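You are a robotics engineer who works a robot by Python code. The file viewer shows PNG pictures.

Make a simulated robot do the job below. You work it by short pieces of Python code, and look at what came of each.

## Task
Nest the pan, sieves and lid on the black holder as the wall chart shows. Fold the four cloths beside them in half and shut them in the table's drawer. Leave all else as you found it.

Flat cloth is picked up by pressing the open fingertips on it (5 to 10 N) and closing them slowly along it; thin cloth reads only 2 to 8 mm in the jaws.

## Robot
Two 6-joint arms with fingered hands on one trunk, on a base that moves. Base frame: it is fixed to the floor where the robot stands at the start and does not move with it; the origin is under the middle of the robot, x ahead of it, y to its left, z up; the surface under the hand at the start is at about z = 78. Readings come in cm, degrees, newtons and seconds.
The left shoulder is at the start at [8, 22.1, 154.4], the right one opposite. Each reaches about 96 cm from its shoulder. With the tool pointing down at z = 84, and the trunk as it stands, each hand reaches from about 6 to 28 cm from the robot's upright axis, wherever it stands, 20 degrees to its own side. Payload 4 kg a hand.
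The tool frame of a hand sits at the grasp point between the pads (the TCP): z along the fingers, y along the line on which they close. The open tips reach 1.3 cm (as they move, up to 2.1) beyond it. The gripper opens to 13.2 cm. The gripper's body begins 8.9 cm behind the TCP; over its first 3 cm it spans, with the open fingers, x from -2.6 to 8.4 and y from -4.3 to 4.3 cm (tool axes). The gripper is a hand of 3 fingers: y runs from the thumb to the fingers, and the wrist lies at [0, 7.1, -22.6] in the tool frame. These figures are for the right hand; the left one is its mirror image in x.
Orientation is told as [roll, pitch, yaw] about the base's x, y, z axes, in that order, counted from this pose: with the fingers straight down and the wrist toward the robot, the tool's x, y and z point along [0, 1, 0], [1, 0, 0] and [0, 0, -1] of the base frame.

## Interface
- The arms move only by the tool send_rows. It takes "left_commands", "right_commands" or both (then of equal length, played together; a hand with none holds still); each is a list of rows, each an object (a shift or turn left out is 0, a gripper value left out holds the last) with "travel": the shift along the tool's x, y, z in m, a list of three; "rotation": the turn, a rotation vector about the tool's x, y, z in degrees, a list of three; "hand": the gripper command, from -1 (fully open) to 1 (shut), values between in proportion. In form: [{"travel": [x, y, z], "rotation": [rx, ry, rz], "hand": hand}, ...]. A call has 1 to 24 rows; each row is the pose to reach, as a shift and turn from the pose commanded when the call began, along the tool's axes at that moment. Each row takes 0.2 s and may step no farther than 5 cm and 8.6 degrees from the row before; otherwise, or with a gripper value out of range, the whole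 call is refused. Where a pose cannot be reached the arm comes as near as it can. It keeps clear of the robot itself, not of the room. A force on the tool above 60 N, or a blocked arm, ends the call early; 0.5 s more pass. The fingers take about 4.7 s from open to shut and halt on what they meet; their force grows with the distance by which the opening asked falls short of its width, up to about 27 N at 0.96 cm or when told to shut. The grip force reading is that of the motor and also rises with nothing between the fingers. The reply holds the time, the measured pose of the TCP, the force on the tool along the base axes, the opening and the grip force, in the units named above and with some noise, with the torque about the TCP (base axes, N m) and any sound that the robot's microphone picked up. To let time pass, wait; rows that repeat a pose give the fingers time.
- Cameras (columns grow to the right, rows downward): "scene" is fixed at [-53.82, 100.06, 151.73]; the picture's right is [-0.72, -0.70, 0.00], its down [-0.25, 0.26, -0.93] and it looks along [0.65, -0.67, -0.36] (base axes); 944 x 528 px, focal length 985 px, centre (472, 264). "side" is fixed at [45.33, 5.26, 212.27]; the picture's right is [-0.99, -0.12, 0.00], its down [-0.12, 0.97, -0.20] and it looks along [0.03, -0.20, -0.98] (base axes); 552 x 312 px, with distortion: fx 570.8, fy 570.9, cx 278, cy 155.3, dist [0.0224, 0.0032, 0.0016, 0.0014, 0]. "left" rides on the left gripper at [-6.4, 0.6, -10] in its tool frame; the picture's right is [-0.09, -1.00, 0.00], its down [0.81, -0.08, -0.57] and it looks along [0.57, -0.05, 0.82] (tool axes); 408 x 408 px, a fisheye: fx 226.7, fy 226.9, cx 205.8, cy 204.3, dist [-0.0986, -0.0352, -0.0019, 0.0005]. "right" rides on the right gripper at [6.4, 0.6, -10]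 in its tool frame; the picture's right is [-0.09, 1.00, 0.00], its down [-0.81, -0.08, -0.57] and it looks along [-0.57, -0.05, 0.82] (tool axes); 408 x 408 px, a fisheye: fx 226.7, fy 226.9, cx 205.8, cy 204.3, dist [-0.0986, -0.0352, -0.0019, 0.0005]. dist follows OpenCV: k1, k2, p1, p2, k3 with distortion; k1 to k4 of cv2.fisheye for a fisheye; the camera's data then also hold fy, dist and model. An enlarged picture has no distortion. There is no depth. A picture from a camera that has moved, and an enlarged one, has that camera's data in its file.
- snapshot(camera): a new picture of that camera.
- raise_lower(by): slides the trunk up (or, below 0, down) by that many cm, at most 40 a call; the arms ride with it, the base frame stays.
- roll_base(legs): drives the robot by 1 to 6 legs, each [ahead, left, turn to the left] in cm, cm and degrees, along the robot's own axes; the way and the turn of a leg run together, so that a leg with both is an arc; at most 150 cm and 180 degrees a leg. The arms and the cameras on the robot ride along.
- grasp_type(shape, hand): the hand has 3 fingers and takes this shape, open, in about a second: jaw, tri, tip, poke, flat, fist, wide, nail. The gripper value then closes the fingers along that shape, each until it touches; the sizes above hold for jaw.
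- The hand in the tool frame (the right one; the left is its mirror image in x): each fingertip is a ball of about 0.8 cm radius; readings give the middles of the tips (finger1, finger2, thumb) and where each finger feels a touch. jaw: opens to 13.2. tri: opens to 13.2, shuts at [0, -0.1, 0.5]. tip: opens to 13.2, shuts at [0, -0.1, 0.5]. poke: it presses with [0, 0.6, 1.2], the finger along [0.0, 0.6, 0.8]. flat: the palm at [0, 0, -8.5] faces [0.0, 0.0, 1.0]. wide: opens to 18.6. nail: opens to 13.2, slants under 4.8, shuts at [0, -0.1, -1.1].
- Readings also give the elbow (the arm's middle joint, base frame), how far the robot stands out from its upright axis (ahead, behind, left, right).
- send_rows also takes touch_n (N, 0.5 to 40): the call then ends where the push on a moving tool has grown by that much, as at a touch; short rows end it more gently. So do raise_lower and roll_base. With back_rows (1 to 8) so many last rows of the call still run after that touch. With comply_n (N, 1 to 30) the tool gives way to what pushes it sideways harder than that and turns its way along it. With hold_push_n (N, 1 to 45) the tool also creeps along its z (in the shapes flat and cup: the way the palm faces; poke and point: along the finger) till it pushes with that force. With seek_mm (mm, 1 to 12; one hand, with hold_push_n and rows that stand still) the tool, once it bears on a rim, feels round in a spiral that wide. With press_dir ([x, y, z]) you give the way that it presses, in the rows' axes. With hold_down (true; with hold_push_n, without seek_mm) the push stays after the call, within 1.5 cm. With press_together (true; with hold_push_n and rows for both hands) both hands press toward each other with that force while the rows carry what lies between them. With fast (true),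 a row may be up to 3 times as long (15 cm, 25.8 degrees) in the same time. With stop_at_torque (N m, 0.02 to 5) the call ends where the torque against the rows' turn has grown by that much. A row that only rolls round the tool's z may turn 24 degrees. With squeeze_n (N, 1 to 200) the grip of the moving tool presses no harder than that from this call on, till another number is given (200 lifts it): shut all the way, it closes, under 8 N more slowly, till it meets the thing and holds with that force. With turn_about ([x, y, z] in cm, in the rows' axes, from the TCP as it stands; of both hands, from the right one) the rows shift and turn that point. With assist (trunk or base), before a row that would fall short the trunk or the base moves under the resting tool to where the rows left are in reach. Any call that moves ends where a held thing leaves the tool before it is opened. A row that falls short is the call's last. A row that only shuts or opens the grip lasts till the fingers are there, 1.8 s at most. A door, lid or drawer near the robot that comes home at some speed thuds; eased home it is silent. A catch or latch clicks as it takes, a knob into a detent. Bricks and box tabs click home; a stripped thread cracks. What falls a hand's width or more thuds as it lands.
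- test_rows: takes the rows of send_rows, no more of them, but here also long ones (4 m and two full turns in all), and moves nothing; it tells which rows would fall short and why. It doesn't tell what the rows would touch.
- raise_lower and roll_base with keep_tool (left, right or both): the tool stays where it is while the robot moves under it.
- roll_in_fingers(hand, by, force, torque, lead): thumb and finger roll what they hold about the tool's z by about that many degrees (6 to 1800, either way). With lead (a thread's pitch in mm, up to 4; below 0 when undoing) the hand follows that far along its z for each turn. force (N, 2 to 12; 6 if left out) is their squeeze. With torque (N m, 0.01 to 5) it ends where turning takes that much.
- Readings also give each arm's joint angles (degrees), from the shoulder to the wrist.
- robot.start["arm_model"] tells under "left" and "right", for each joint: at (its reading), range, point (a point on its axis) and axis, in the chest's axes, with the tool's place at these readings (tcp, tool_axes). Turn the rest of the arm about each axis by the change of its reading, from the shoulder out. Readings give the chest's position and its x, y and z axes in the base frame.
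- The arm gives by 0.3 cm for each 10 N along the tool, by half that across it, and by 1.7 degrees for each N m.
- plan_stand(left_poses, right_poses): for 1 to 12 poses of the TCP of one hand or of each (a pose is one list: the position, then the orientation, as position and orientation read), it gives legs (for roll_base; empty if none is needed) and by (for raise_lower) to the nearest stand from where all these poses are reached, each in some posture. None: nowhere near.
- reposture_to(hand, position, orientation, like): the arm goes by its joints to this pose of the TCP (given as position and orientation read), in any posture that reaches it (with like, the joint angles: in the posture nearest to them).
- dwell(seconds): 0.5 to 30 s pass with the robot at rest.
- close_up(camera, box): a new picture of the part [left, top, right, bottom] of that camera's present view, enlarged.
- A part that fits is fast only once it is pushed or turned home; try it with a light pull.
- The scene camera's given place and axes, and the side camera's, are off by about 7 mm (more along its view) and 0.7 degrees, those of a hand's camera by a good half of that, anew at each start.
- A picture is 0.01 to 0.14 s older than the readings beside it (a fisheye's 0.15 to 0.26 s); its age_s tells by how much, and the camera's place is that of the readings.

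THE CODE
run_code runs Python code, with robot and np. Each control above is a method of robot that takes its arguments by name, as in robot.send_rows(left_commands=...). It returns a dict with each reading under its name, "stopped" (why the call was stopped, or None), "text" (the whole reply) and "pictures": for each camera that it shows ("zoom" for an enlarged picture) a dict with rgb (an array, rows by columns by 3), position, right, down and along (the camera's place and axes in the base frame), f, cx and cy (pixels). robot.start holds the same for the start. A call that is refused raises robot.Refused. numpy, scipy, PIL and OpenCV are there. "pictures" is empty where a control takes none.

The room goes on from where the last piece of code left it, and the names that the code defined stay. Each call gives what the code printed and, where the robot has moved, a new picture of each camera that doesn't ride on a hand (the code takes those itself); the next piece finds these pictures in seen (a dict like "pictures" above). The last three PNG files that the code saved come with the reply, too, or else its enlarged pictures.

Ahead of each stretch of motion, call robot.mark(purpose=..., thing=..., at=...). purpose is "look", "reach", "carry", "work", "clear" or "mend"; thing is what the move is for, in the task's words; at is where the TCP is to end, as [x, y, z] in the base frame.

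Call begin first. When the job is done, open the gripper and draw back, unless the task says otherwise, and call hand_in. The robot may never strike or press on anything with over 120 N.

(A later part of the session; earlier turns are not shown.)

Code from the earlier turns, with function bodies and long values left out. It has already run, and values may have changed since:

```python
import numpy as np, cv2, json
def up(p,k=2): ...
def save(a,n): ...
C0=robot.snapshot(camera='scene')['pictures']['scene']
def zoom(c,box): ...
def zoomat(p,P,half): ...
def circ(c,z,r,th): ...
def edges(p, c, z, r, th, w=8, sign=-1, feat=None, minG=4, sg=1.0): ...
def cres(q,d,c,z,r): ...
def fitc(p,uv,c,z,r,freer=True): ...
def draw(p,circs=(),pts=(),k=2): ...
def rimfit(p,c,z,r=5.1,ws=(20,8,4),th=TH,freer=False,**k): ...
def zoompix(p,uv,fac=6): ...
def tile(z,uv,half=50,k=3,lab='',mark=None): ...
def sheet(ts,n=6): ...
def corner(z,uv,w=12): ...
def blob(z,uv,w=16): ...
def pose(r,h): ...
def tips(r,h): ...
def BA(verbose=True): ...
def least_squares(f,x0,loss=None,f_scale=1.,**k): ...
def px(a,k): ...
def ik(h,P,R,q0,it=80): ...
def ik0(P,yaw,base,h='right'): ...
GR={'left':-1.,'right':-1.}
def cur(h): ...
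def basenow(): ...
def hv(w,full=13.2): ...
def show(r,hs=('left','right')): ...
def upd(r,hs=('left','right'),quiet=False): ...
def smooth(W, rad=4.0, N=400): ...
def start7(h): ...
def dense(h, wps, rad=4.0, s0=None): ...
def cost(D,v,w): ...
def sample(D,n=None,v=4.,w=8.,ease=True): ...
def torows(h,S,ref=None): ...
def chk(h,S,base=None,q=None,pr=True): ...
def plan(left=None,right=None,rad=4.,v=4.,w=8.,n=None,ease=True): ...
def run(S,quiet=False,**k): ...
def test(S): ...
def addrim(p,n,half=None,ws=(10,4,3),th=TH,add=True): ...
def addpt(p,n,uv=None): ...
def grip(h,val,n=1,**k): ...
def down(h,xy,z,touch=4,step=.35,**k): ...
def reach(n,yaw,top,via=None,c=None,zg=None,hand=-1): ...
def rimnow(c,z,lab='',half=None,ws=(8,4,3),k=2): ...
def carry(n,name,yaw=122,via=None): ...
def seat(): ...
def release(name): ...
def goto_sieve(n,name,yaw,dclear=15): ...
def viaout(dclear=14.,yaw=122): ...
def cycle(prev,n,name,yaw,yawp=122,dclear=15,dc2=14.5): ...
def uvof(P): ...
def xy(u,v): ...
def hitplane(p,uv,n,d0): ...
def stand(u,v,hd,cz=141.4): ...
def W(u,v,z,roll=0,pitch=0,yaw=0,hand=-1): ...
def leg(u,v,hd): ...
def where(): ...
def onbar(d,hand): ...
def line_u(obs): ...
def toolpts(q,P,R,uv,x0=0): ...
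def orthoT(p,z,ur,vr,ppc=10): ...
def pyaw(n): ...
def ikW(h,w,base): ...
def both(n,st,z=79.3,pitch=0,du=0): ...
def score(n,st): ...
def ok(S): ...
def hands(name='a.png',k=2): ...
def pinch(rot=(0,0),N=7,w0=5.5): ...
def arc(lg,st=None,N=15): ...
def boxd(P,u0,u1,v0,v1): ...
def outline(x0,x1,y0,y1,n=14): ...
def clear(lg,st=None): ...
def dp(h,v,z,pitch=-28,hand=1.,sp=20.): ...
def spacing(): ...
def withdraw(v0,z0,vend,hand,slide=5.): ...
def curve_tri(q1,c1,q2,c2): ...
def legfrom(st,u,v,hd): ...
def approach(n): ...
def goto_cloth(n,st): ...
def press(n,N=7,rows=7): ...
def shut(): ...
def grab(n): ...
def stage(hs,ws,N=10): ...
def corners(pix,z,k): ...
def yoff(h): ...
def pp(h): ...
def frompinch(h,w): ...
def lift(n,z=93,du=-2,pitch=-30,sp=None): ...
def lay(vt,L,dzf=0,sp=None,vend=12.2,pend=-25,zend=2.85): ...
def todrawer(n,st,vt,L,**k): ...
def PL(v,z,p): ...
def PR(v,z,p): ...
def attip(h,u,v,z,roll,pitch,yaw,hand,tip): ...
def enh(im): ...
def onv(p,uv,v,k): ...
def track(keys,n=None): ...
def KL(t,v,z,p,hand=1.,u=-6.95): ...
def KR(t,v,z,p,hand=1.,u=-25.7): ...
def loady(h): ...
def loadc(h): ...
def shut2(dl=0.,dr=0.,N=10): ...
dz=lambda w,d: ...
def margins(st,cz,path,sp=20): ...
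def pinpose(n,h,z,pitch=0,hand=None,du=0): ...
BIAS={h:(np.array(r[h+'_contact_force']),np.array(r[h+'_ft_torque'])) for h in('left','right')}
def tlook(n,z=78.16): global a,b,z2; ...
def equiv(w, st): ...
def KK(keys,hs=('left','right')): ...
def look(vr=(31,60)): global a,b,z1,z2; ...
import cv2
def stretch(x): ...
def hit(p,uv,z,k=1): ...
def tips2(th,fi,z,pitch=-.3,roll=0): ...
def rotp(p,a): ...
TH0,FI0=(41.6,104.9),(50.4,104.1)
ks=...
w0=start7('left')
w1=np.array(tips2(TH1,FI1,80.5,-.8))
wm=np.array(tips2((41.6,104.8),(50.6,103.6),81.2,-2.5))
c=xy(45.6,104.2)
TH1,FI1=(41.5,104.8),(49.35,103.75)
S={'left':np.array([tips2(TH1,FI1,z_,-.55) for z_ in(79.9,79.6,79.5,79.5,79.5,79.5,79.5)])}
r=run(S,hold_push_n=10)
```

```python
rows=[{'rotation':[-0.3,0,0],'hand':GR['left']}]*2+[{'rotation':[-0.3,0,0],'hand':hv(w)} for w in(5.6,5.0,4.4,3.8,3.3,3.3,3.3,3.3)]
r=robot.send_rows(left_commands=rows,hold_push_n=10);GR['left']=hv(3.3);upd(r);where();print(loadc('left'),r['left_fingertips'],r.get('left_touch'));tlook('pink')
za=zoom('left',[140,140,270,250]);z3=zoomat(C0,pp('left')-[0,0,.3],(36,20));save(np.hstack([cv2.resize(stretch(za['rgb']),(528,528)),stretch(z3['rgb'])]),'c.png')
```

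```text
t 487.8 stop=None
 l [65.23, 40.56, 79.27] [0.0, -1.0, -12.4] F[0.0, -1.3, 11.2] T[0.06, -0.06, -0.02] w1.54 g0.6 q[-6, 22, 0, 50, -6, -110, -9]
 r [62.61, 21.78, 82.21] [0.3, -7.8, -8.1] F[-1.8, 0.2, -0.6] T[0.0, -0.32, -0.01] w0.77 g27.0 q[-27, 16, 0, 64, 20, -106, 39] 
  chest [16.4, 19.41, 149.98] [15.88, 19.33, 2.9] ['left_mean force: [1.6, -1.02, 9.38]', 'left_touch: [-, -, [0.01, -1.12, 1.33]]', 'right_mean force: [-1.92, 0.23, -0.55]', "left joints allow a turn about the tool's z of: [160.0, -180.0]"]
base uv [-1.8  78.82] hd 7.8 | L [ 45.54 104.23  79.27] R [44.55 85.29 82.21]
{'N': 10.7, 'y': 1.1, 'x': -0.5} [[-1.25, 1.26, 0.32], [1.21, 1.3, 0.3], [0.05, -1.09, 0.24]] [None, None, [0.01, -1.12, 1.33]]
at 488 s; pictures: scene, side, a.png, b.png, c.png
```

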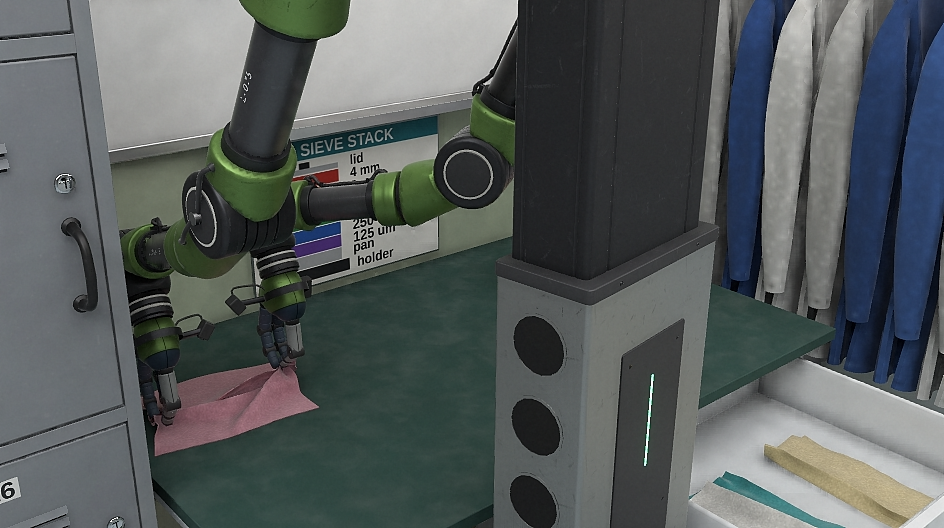

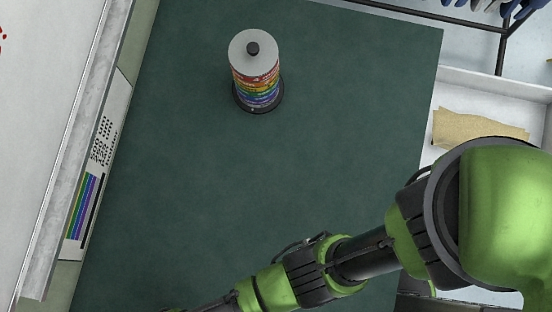

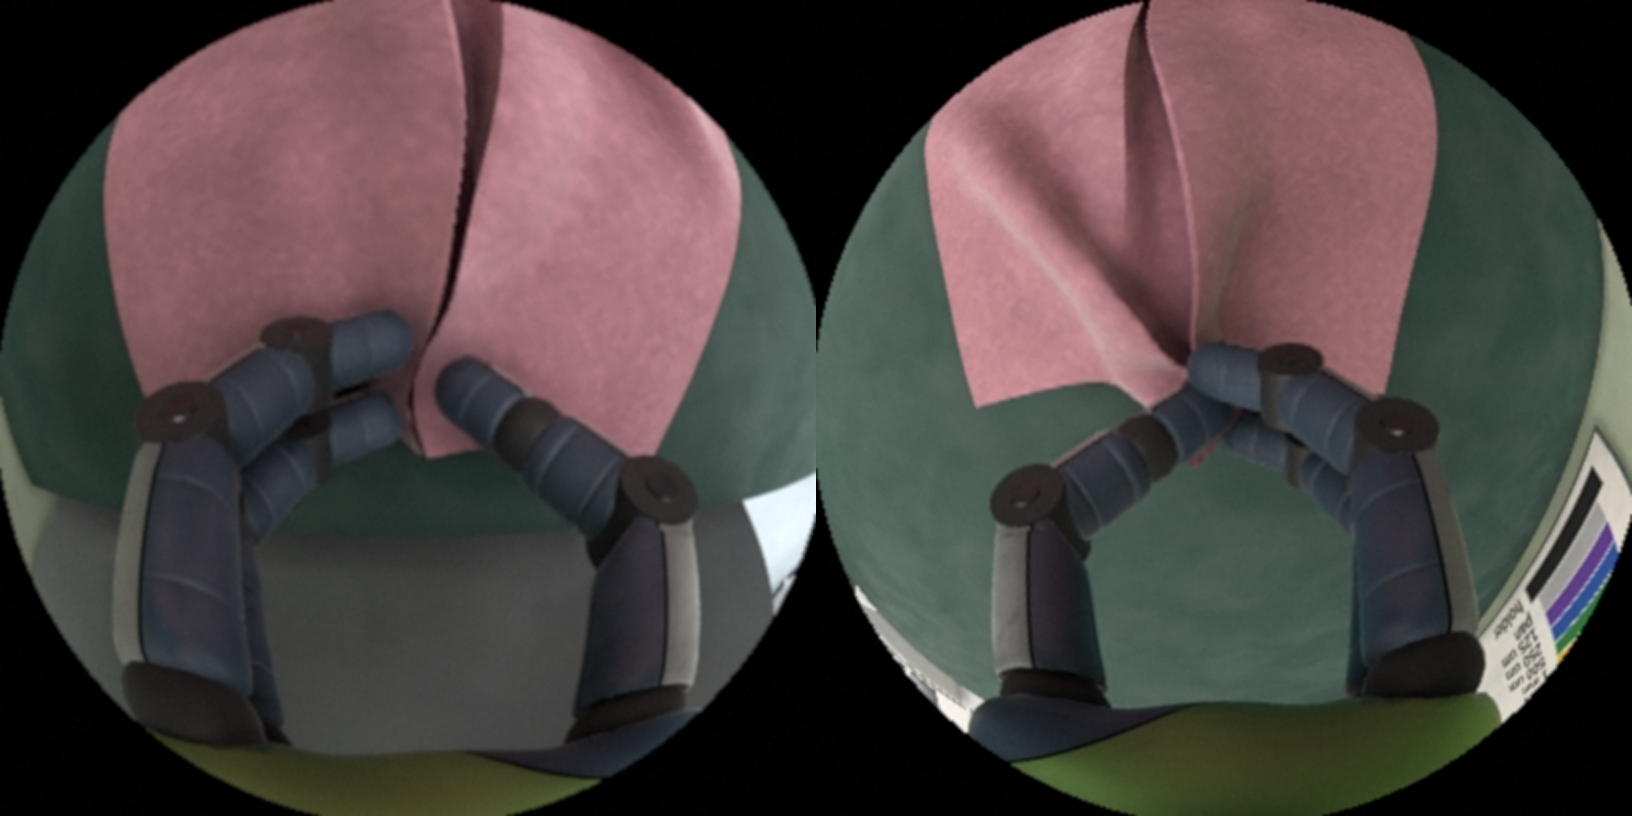

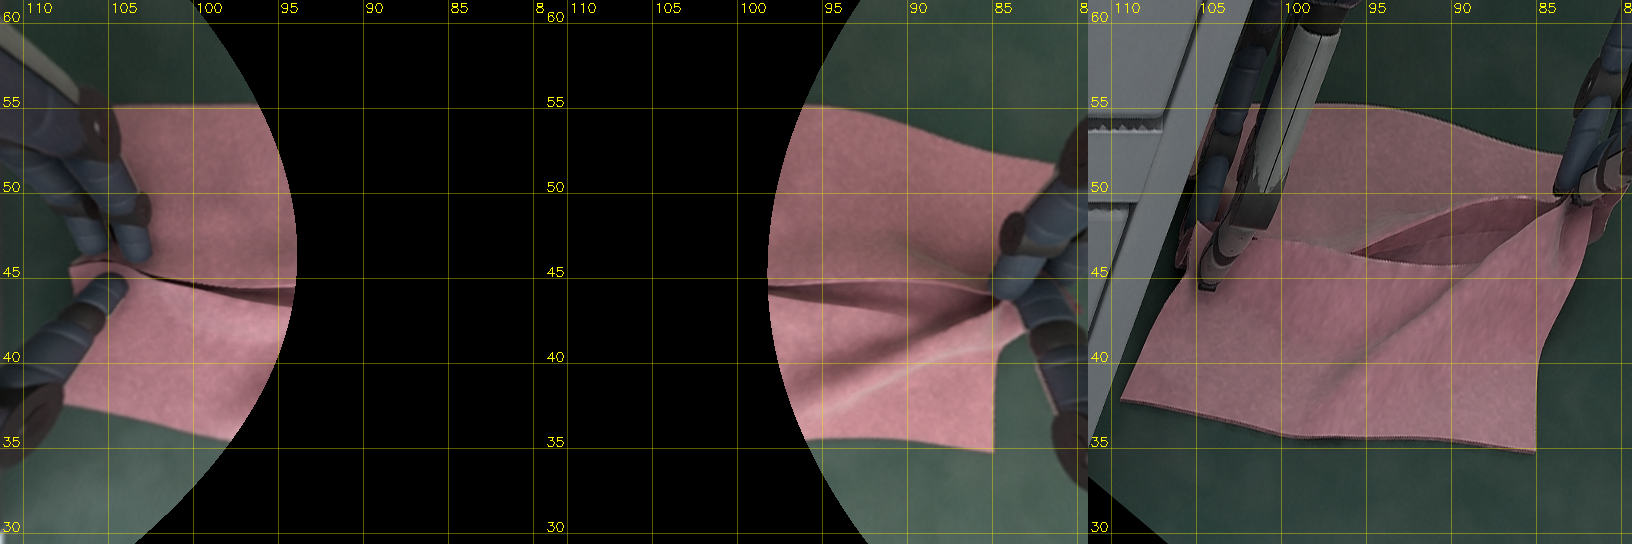

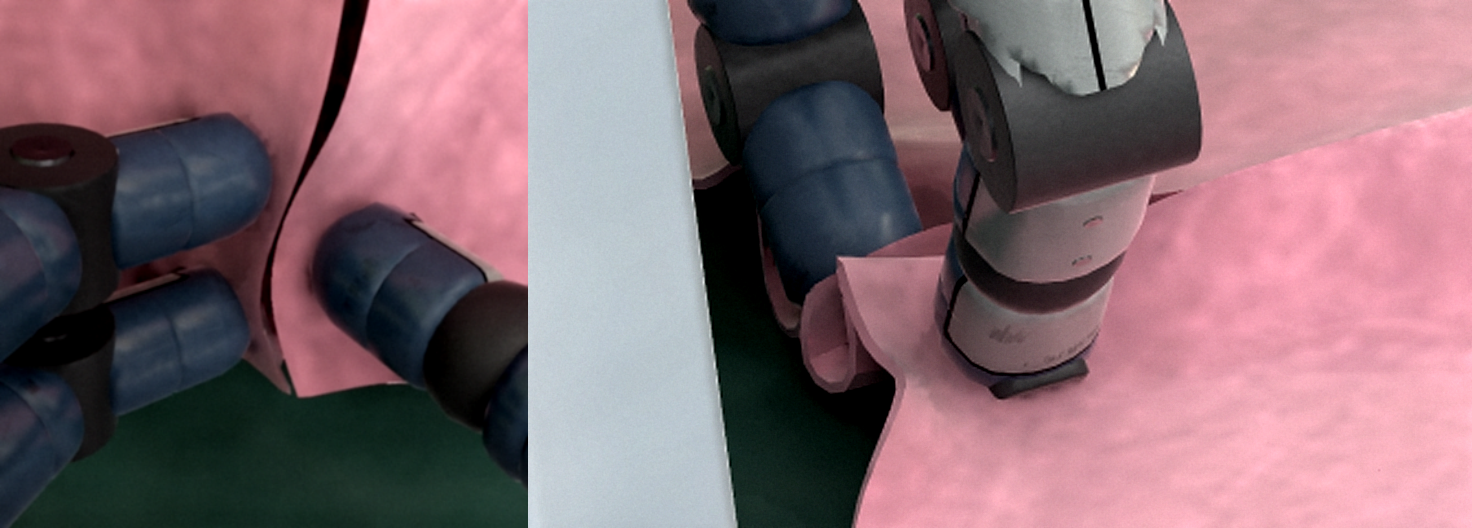

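```python
r=robot.send_rows(left_commands=[{'hand':1.}]*2,hold_push_n=8,squeeze_n=12);GR['left']=1.;upd(r);where();print(loadc('left'),r['left_fingertips'],r.get('left_touch'),r['right_fingertips']);tlook('pink')
za=zoom('left',[140,140,270,250]);z3=zoomat(C0,pp('left')-[0,0,.3],(36,20));save(np.hstack([cv2.resize(stretch(za['rgb']),(528,528)),stretch(z3['rgb'])]),'c.png')
```

```text
t 488.9 stop=None
 l [65.27, 40.55, 79.29] [-0.1, -1.1, -12.3] F[1.8, -1.1, 7.3] T[0.05, -0.02, 0.0] w1.18 g12.2 q[-6, 22, 0, 50, -6, -110, -9]
 r [62.63, 21.78, 82.21] [0.3, -7.8, -8.1] F[-1.8, 0.4, -0.6] T[-0.03, -0.32, -0.02] w0.77 g27.3 q[-27, 16, 0, 64, 20, -106, 39] 
  chest [16.47, 19.42, 149.98] [15.89, 19.33, 2.9] ['left_mean force: [1.98, -1.42, 7.59]', 'right_mean force: [-1.78, 0.25, -0.67]', "left joints allow a turn about the tool's z of: [160.0, -180.0]"]
base uv [-1.79 78.82] hd 7.8 | L [ 45.58 104.22  79.29] R [44.57 85.29 82.21]
{'N': 6.8, 'y': 1.1, 'x': -1.1} [[-1.15, 1.09, 0.47], [1.23, 1.12, 0.3], [-0.02, -0.59, 0.16]] None [[1.17, 0.06, 0.17], [-1.24, 0.67, 0.3], [0.01, -0.56, -0.1]]
at 489 s; pictures: scene, side, a.png, b.png, c.png
```

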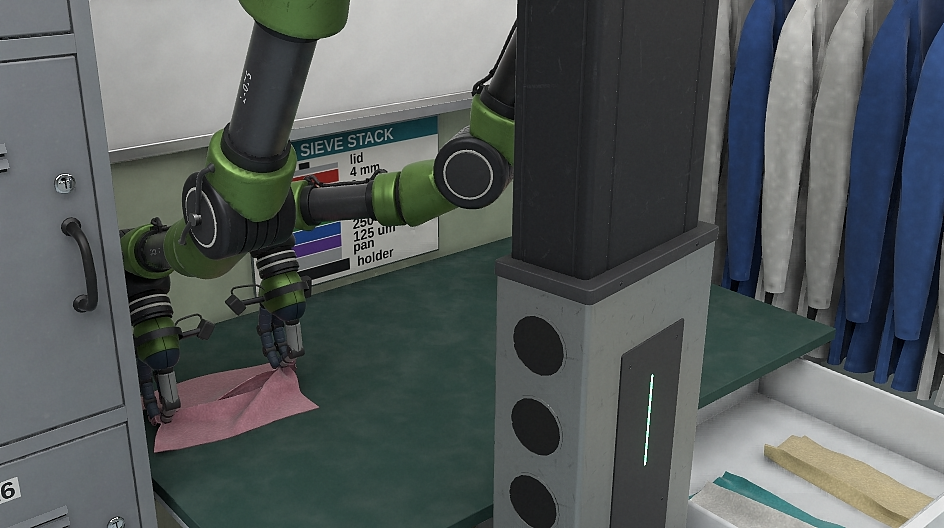

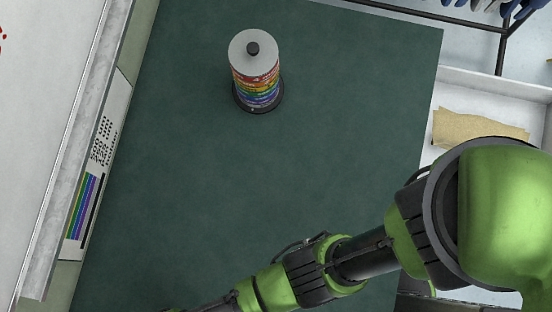

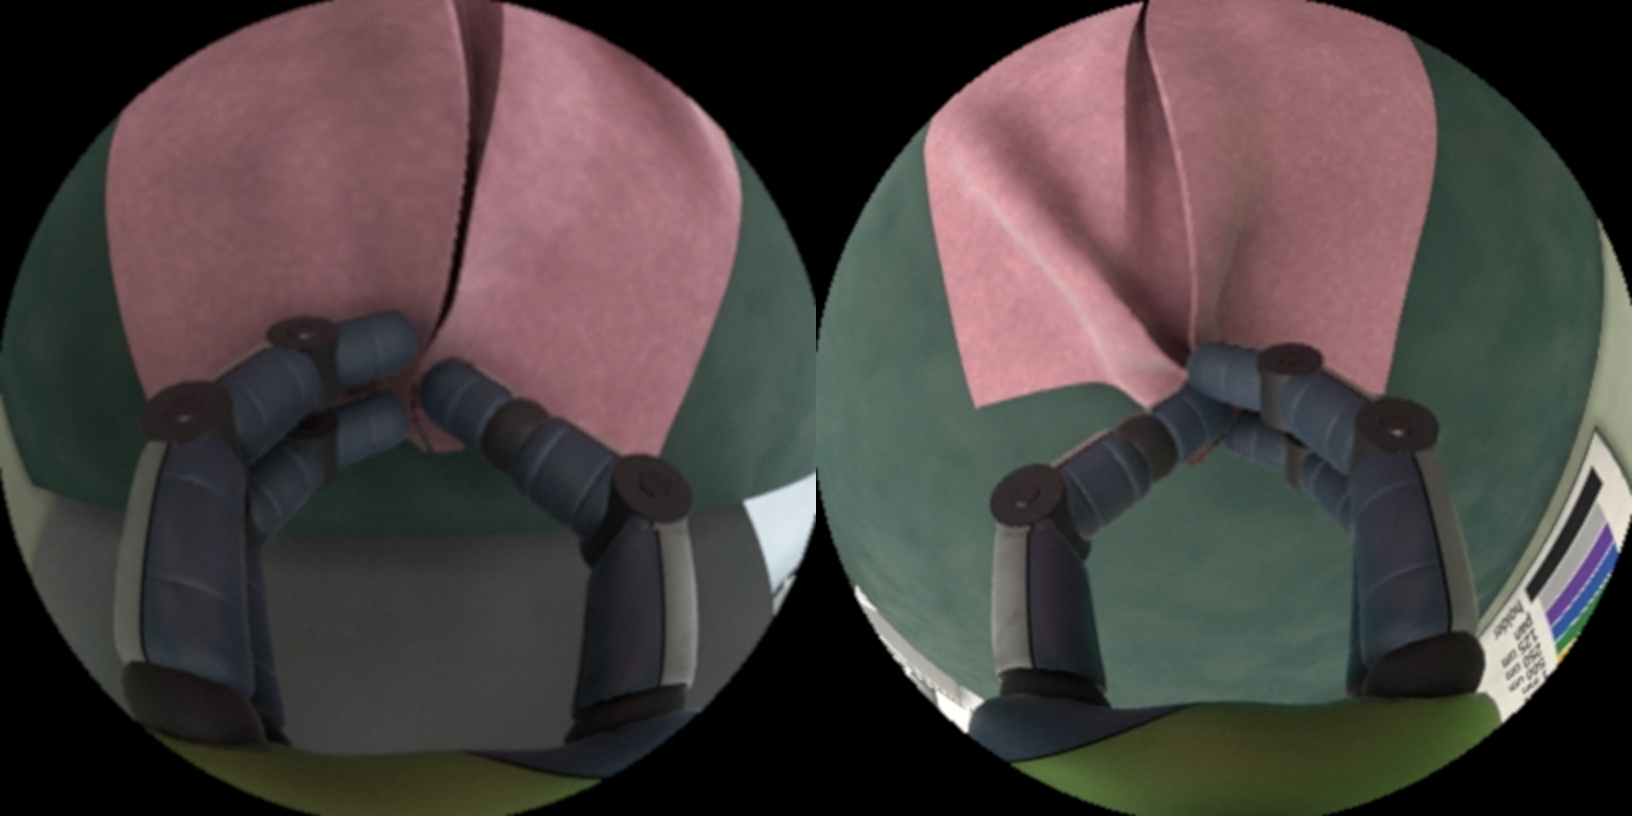

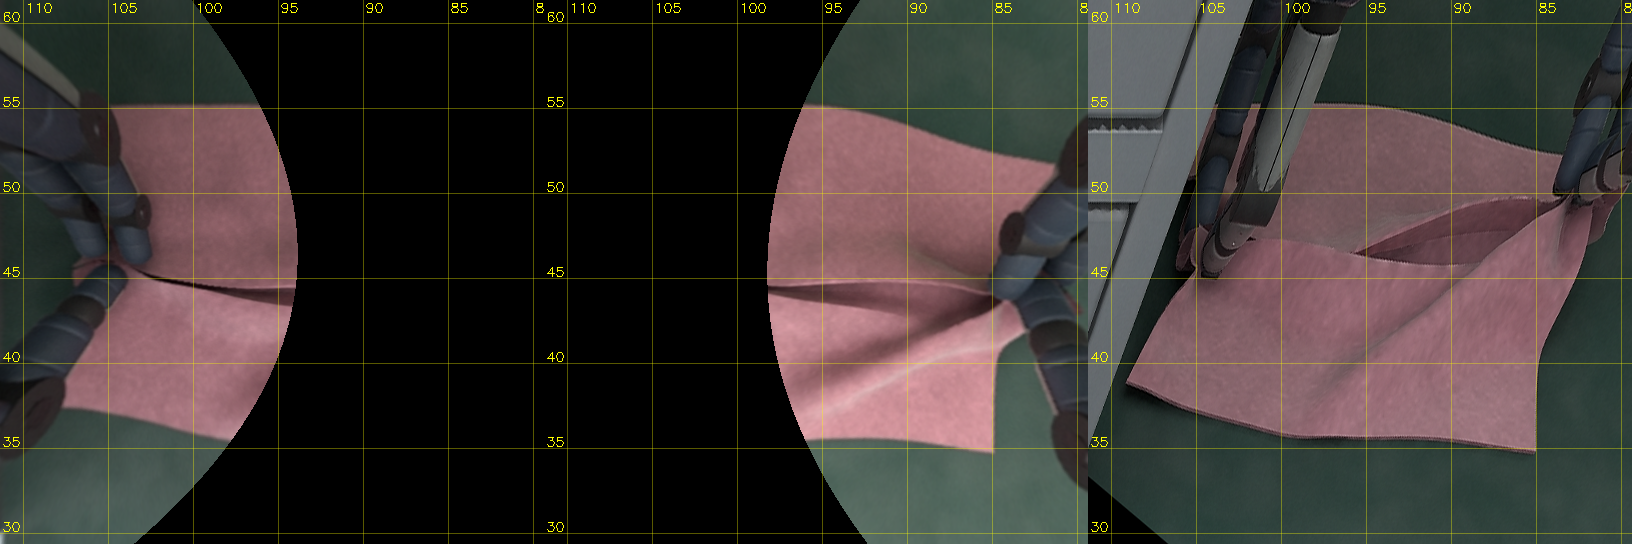

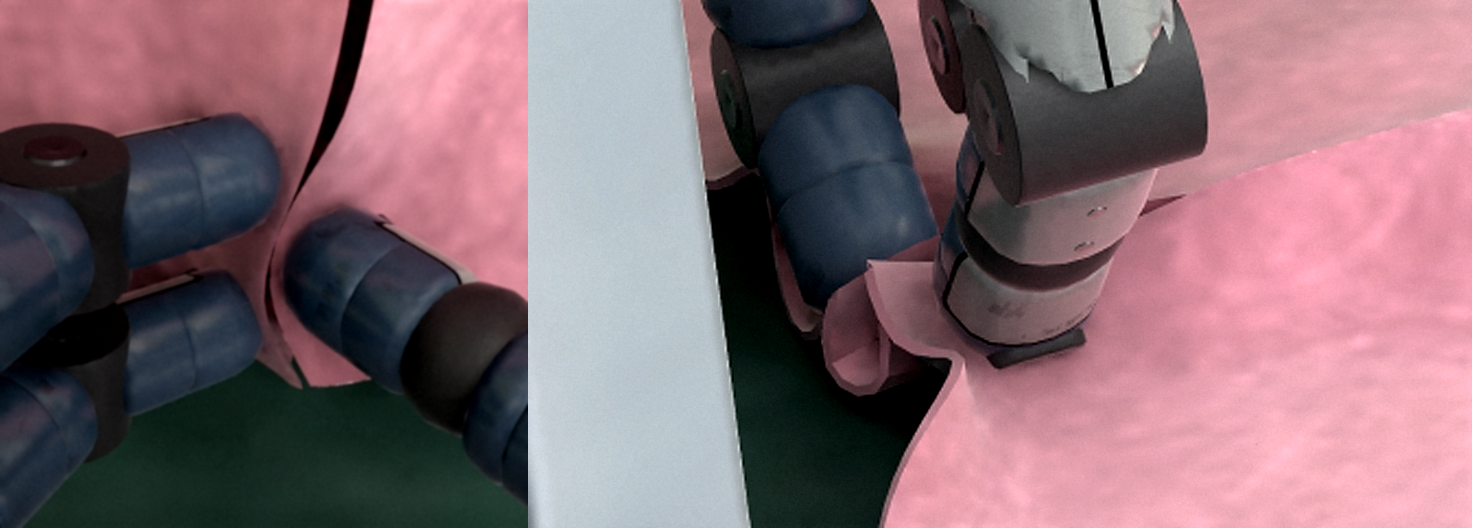

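```python
S=track({'left':[(3,frompinch('left',W(45.8,104.3,80.9,0,-5,-6.5,1.))),(7,frompinch('left',W(45.7,104.7,82.8,0,-13,-4,1.)))]})
if ok(S):
    r=run(S);where();print(r['left_fingertips'],r['right_fingertips']);tlook('pink')
```

```text
left margins [4, 4, 3, 3, 3, 4, 4] [  -4.   10.    0.   74.   -4. -111.   -8.]
every row is in reach
t 491.5 stop=None
 l [65.08, 41.02, 82.38] [-0.1, -12.5, -9.1] F[-0.1, -0.6, 0.4] T[0.04, 0.0, 0.02] w0.90 g12.3 q[-4, 10, 0, 74, -4, -111, -8] 
  chest [16.49, 19.46, 149.98] [15.89, 19.33, 2.9] ["left joints allow a turn about the tool's z of: [160.0, -180.0]"]
base uv [-1.79 78.82] hd 7.8 | L [ 45.35 104.67  82.38] R [44.58 85.33 82.2 ]
[[-1.25, 0.94, 0.29], [1.16, 0.98, 0.25], [-0.05, -0.51, 0.11]] [[1.17, 0.06, 0.17], [-1.24, 0.67, 0.3], [0.01, -0.56, -0.1]]
at 492 s; pictures: scene, side, a.png, b.png, c.png
```

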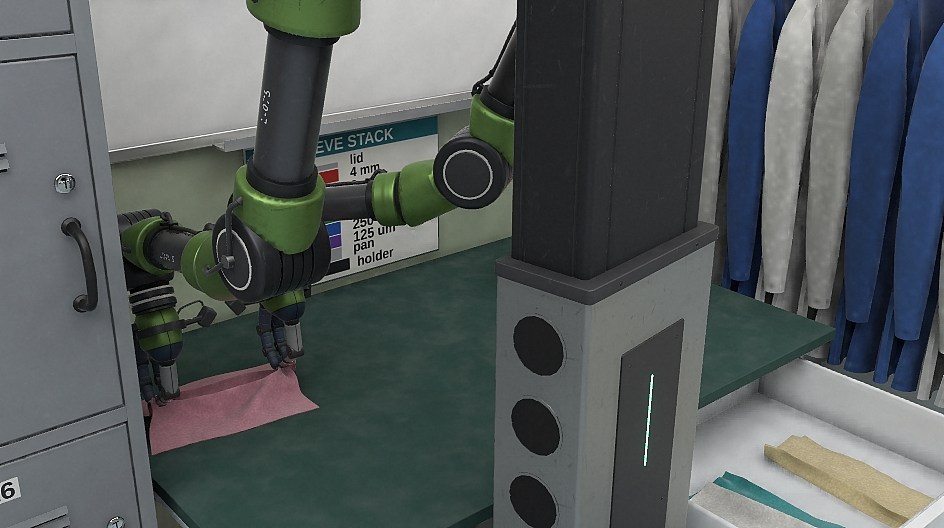

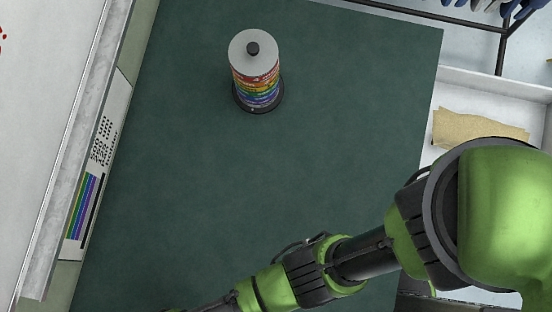

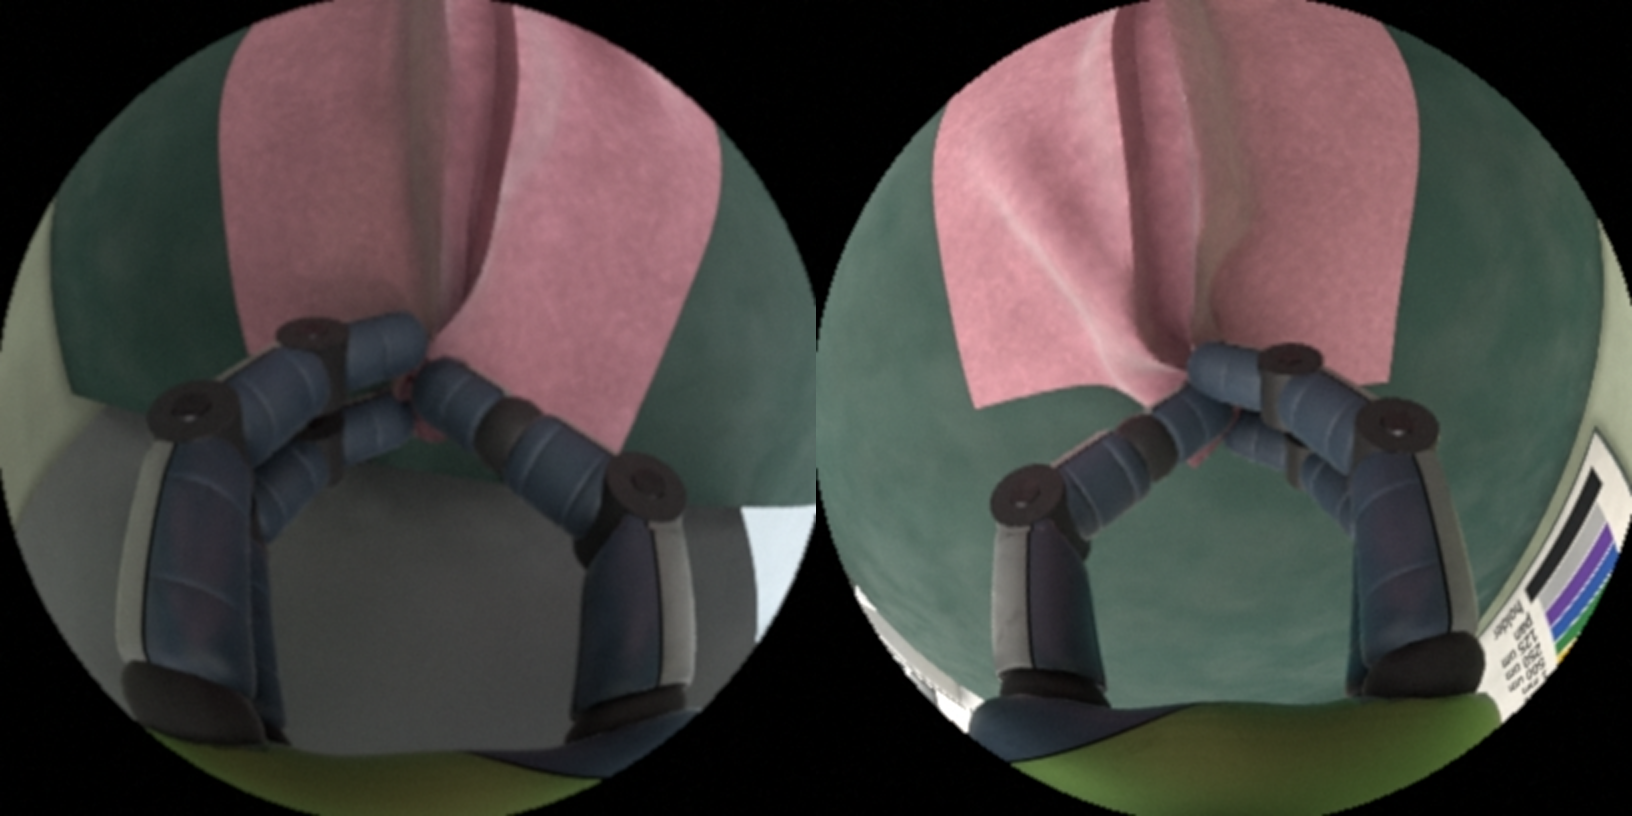

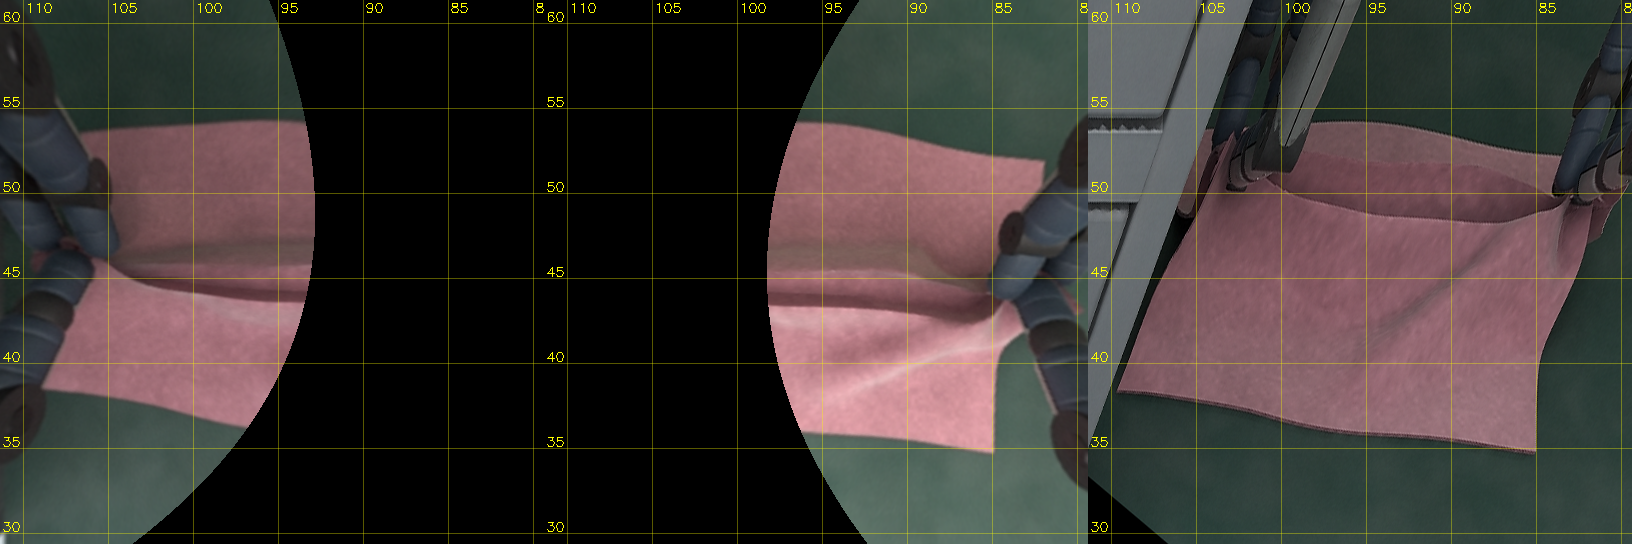

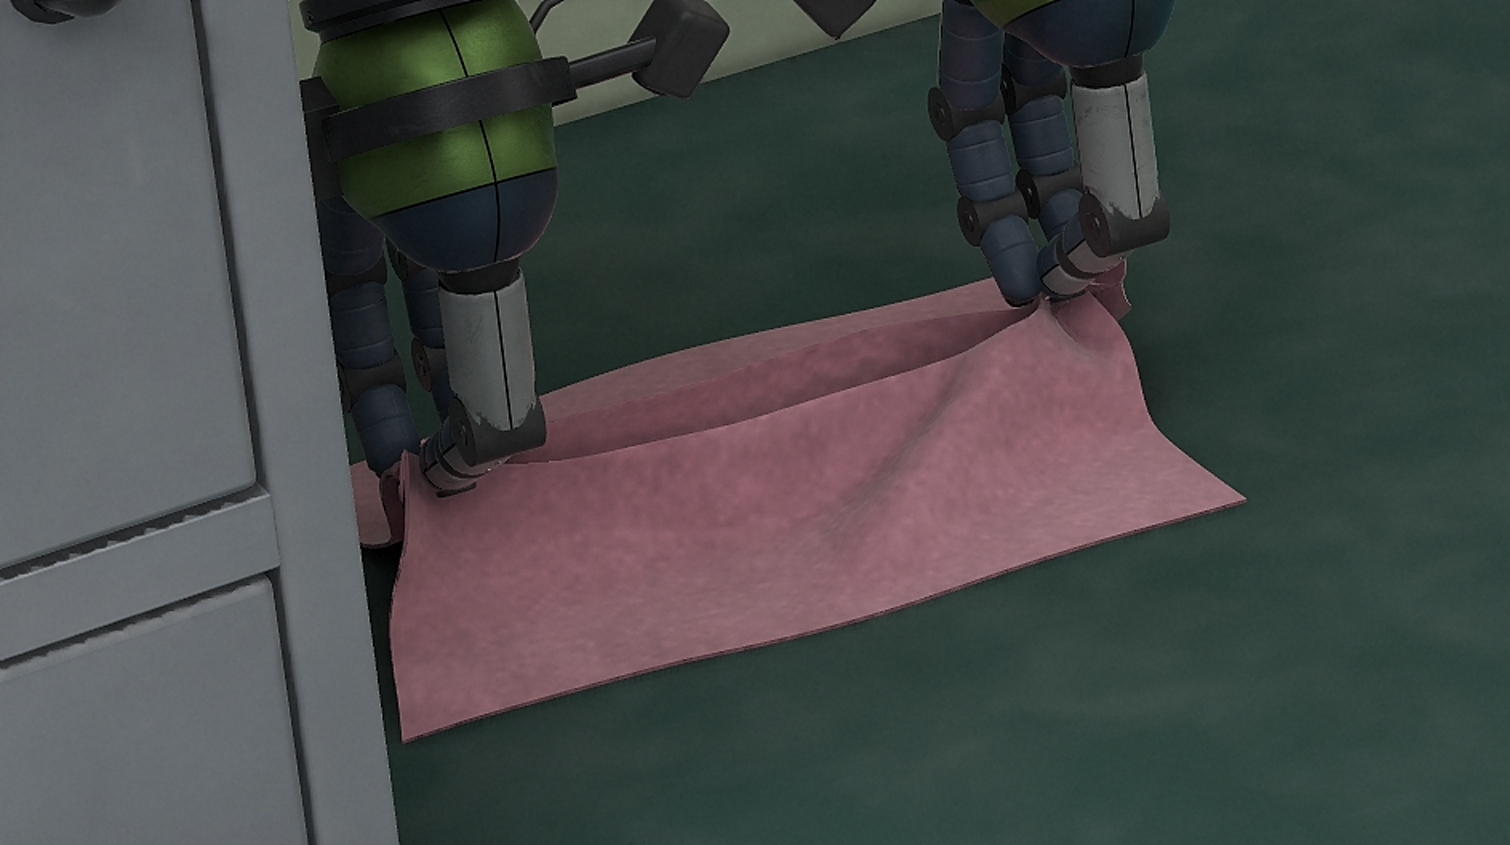

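```python
path=[(40.5,20,-28),(42,14,-10),(42,12.3,-4),(40.3,11.2,-1),(37.6,9.9,2),(35,8,4),(32.6,5,5),(31.3,2.8,5),(29.5,3.4,0),(29,9,-12),(30,16,-26)]
for st,cz in(((-18.5,66,-88),146),((-18.5,66,-88),144),((-18.5,64.5,-88),147),((-18.5,64.5,-88),145.5)):
    margins(st,cz,path,19.4)
clear(leg(-18.5,66,-88));clear(leg(-18.5,64.5,-88))
```

```text
(-18.5, 66, -88) 146 left [(120, 16), (104, 5), (98, 2), (92, 0), (83, 0), (73, 0), (59, 6), (47, 12), (53, 13), (80, 11), (103, 14)]
(-18.5, 66, -88) 146 right [(120, 17), (105, 7), (98, 4), (93, 2), (84, 0), (74, 1), (61, 7), (50, 12), (55, 14), (81, 12), (103, 14)]
(-18.5, 66, -88) 144 left [(123, 12), (108, 2), (102, 0), (96, -2), (88, -4), (78, -2), (65, 2), (55, 7), (60, 9), (84, 7), (106, 10)]
(-18.5, 66, -88) 144 right [(123, 14), (109, 4), (102, 1), (97, -1), (89, -2), (79, -1), (67, 3), (57, 7), (62, 9), (86, 8), (107, 11)]
(-18.5, 64.5, -88) 147 left [(119, 18), (104, 8), (97, 4), (91, 2), (83, 1), (73, 2), (58, 8), (47, 14), (53, 15), (80, 13), (102, 16)]
(-18.5, 64.5, -88) 147 right [(119, 20), (104, 10), (98, 6), (92, 4), (84, 2), (74, 3), (60, 8), (49, 14), (55, 15), (81, 13), (103, 17)]
(-18.5, 64.5, -88) 145.5 left [(122, 16), (107, 6), (100, 2), (94, 0), (86, -1), (77, 0), (63, 5), (53, 10), (58, 12), (83, 10), (105, 13)]
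(-18.5, 64.5, -88) 145.5 right [(121, 17), (107, 8), (101, 4), (95, 2), (87, 0), (78, 1), (65, 5), (55, 10), (60, 12), (84, 11), (106, 14)]
leg [ -5.1 -23.2 -95.9] clear col-drawer 4.4 col-table 3.0 base-leg 2.0 hand-stack 8.9 hand-locker 9.9
leg [ -4.  -24.5 -95.9] clear col-drawer 3.8 col-table 2.7 base-leg 2.0 hand-stack 7.9 hand-locker 9.9
at 492 s; pictures: none, as the robot has not moved
```

```python
for st,cz in(((-18.5,63,-88),150),((-18.5,62,-88),150)):
    margins(st,cz,path,19.4)
SPp=19.4
def both(c,yw,z,p,sp=SPp):
    d=np.array([-np.sin(np.radians(yw)),np.cos(np.radians(yw))])
    return {h:frompinch(h,W(*(np.array(c)+sg*d*sp/2),z,0,p,yw,1.)) for h,sg in(('left',1),('right',-1))}
K=[both((44.6,95),-3,86.5,-22),both((42,94),-2,91.3,-34),both((22.5,83.5),5.8,91.3,-30)]
c=xy(22.5,83.5);robot.mark(purpose='work',thing='pink cloth',at=[float(c[0]),float(c[1]),91.3])
S=track({h:[(t,k[h]) for t,k in zip((5,10,21),K)] for h in('left','right')})
print(np.round(np.linalg.norm(S['left'][:,:3]-S['right'][:,:3],axis=1),2));ok(S)
```

```text
(-18.5, 63, -88) 150 left [(114, 24), (99, 14), (92, 10), (86, 8), (77, 6), (67, 8), (50, 14), (36, 22), (43, 22), (74, 18), (98, 21)]
(-18.5, 63, -88) 150 right [(114, 26), (99, 16), (92, 12), (87, 10), (78, 8), (68, 9), (52, 15), (39, 22), (46, 22), (75, 19), (99, 22)]
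(-18.5, 62, -88) 150 left [(115, 25), (99, 15), (93, 11), (87, 8), (79, 7), (68, 8), (53, 14), (39, 21), (46, 22), (76, 18), (99, 22)]
(-18.5, 62, -88) 150 right [(114, 26), (100, 17), (93, 13), (88, 10), (80, 8), (69, 9), (54, 15), (42, 21), (48, 22), (77, 19), (100, 23)]
left margins [4, 4, 5, 5, 5, 6, 7, 9, 10, 10, 10, 11, 11, 11, 11, 12, 13, 13, 14, 15, 16] [-44. -35.   0. 127.   7. -99.  43.]
right margins [10, 10, 10, 10, 11, 11, 11, 12, 12, 12, 12, 12, 12, 12, 12, 12, 13, 13, 14, 15, 16] [-51. -32.   0. 126.   8. -99.  54.]
[19.38 19.4  19.4  19.4  19.4  19.4  19.4  19.4  19.4  19.4  19.4  19.4  19.39 19.38 19.38 19.37 19.37 19.37 19.37 19.38 19.4 ]
every row is in reach
at 492 s; pictures: scene, side
```

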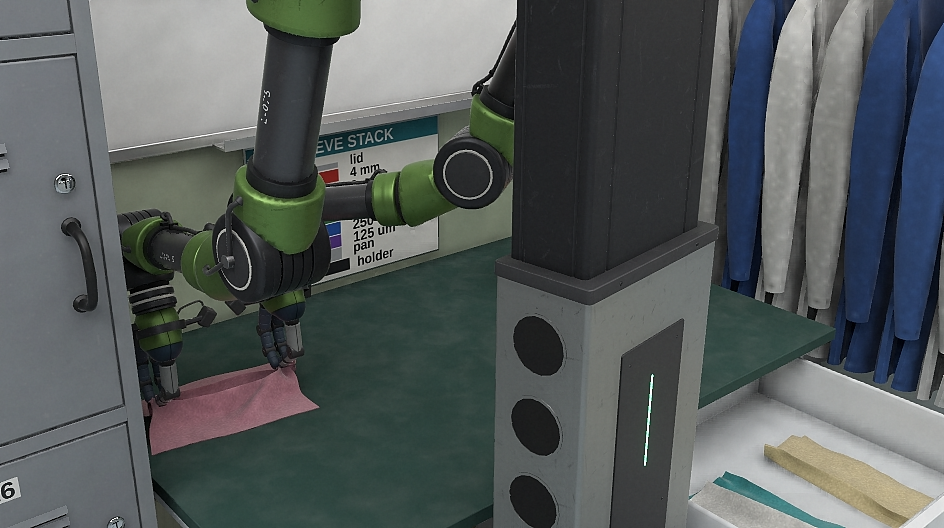

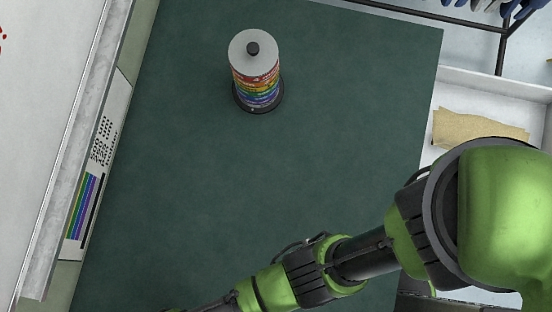

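```python
S1={h:x[:10] for h,x in S.items()}
r=run(S1);where();print(r['left_fingertips'],r['right_fingertips']);hands()
z=zoomat(C0,(pp('left')+pp('right'))/2-[0,0,5],(130,73));save(up(z,1.6),'b.png')
```

```text
t 494.1 stop=None
 l [61.74, 40.34, 91.16] [0.2, -34.0, -7.1] F[-0.2, 0.1, 1.6] T[-0.06, 0.07, 0.0] w0.83 g12.0 q[-4, -10, 0, 108, -1, -105, -6]
 r [59.76, 20.99, 91.38] [0.2, -34.0, -7.1] F[-2.7, 0.2, 0.3] T[0.04, -0.38, 0.03] w0.61 g27.1 q[-38, -2, 0, 102, 5, -103, 49] 
  chest [16.33, 19.44, 149.98] [15.88, 19.33, 2.9] ["left joints allow a turn about the tool's z of: [160.0, -170.0]", "right joints allow a turn about the tool's z of: [110.0, -30.0]"]
base uv [-1.8  78.82] hd 7.8 | L [ 42.08 103.71  91.16] R [41.78 84.26 91.38]
[[-1.25, 0.94, 0.29], [1.21, 0.99, 0.37], [-0.05, -0.51, 0.11]] [[1.23, -0.01, 0.19], [-1.24, 0.67, 0.3], [-0.13, -0.45, -0.05]]
at 495 s; pictures: scene, side, a.png, b.png
```

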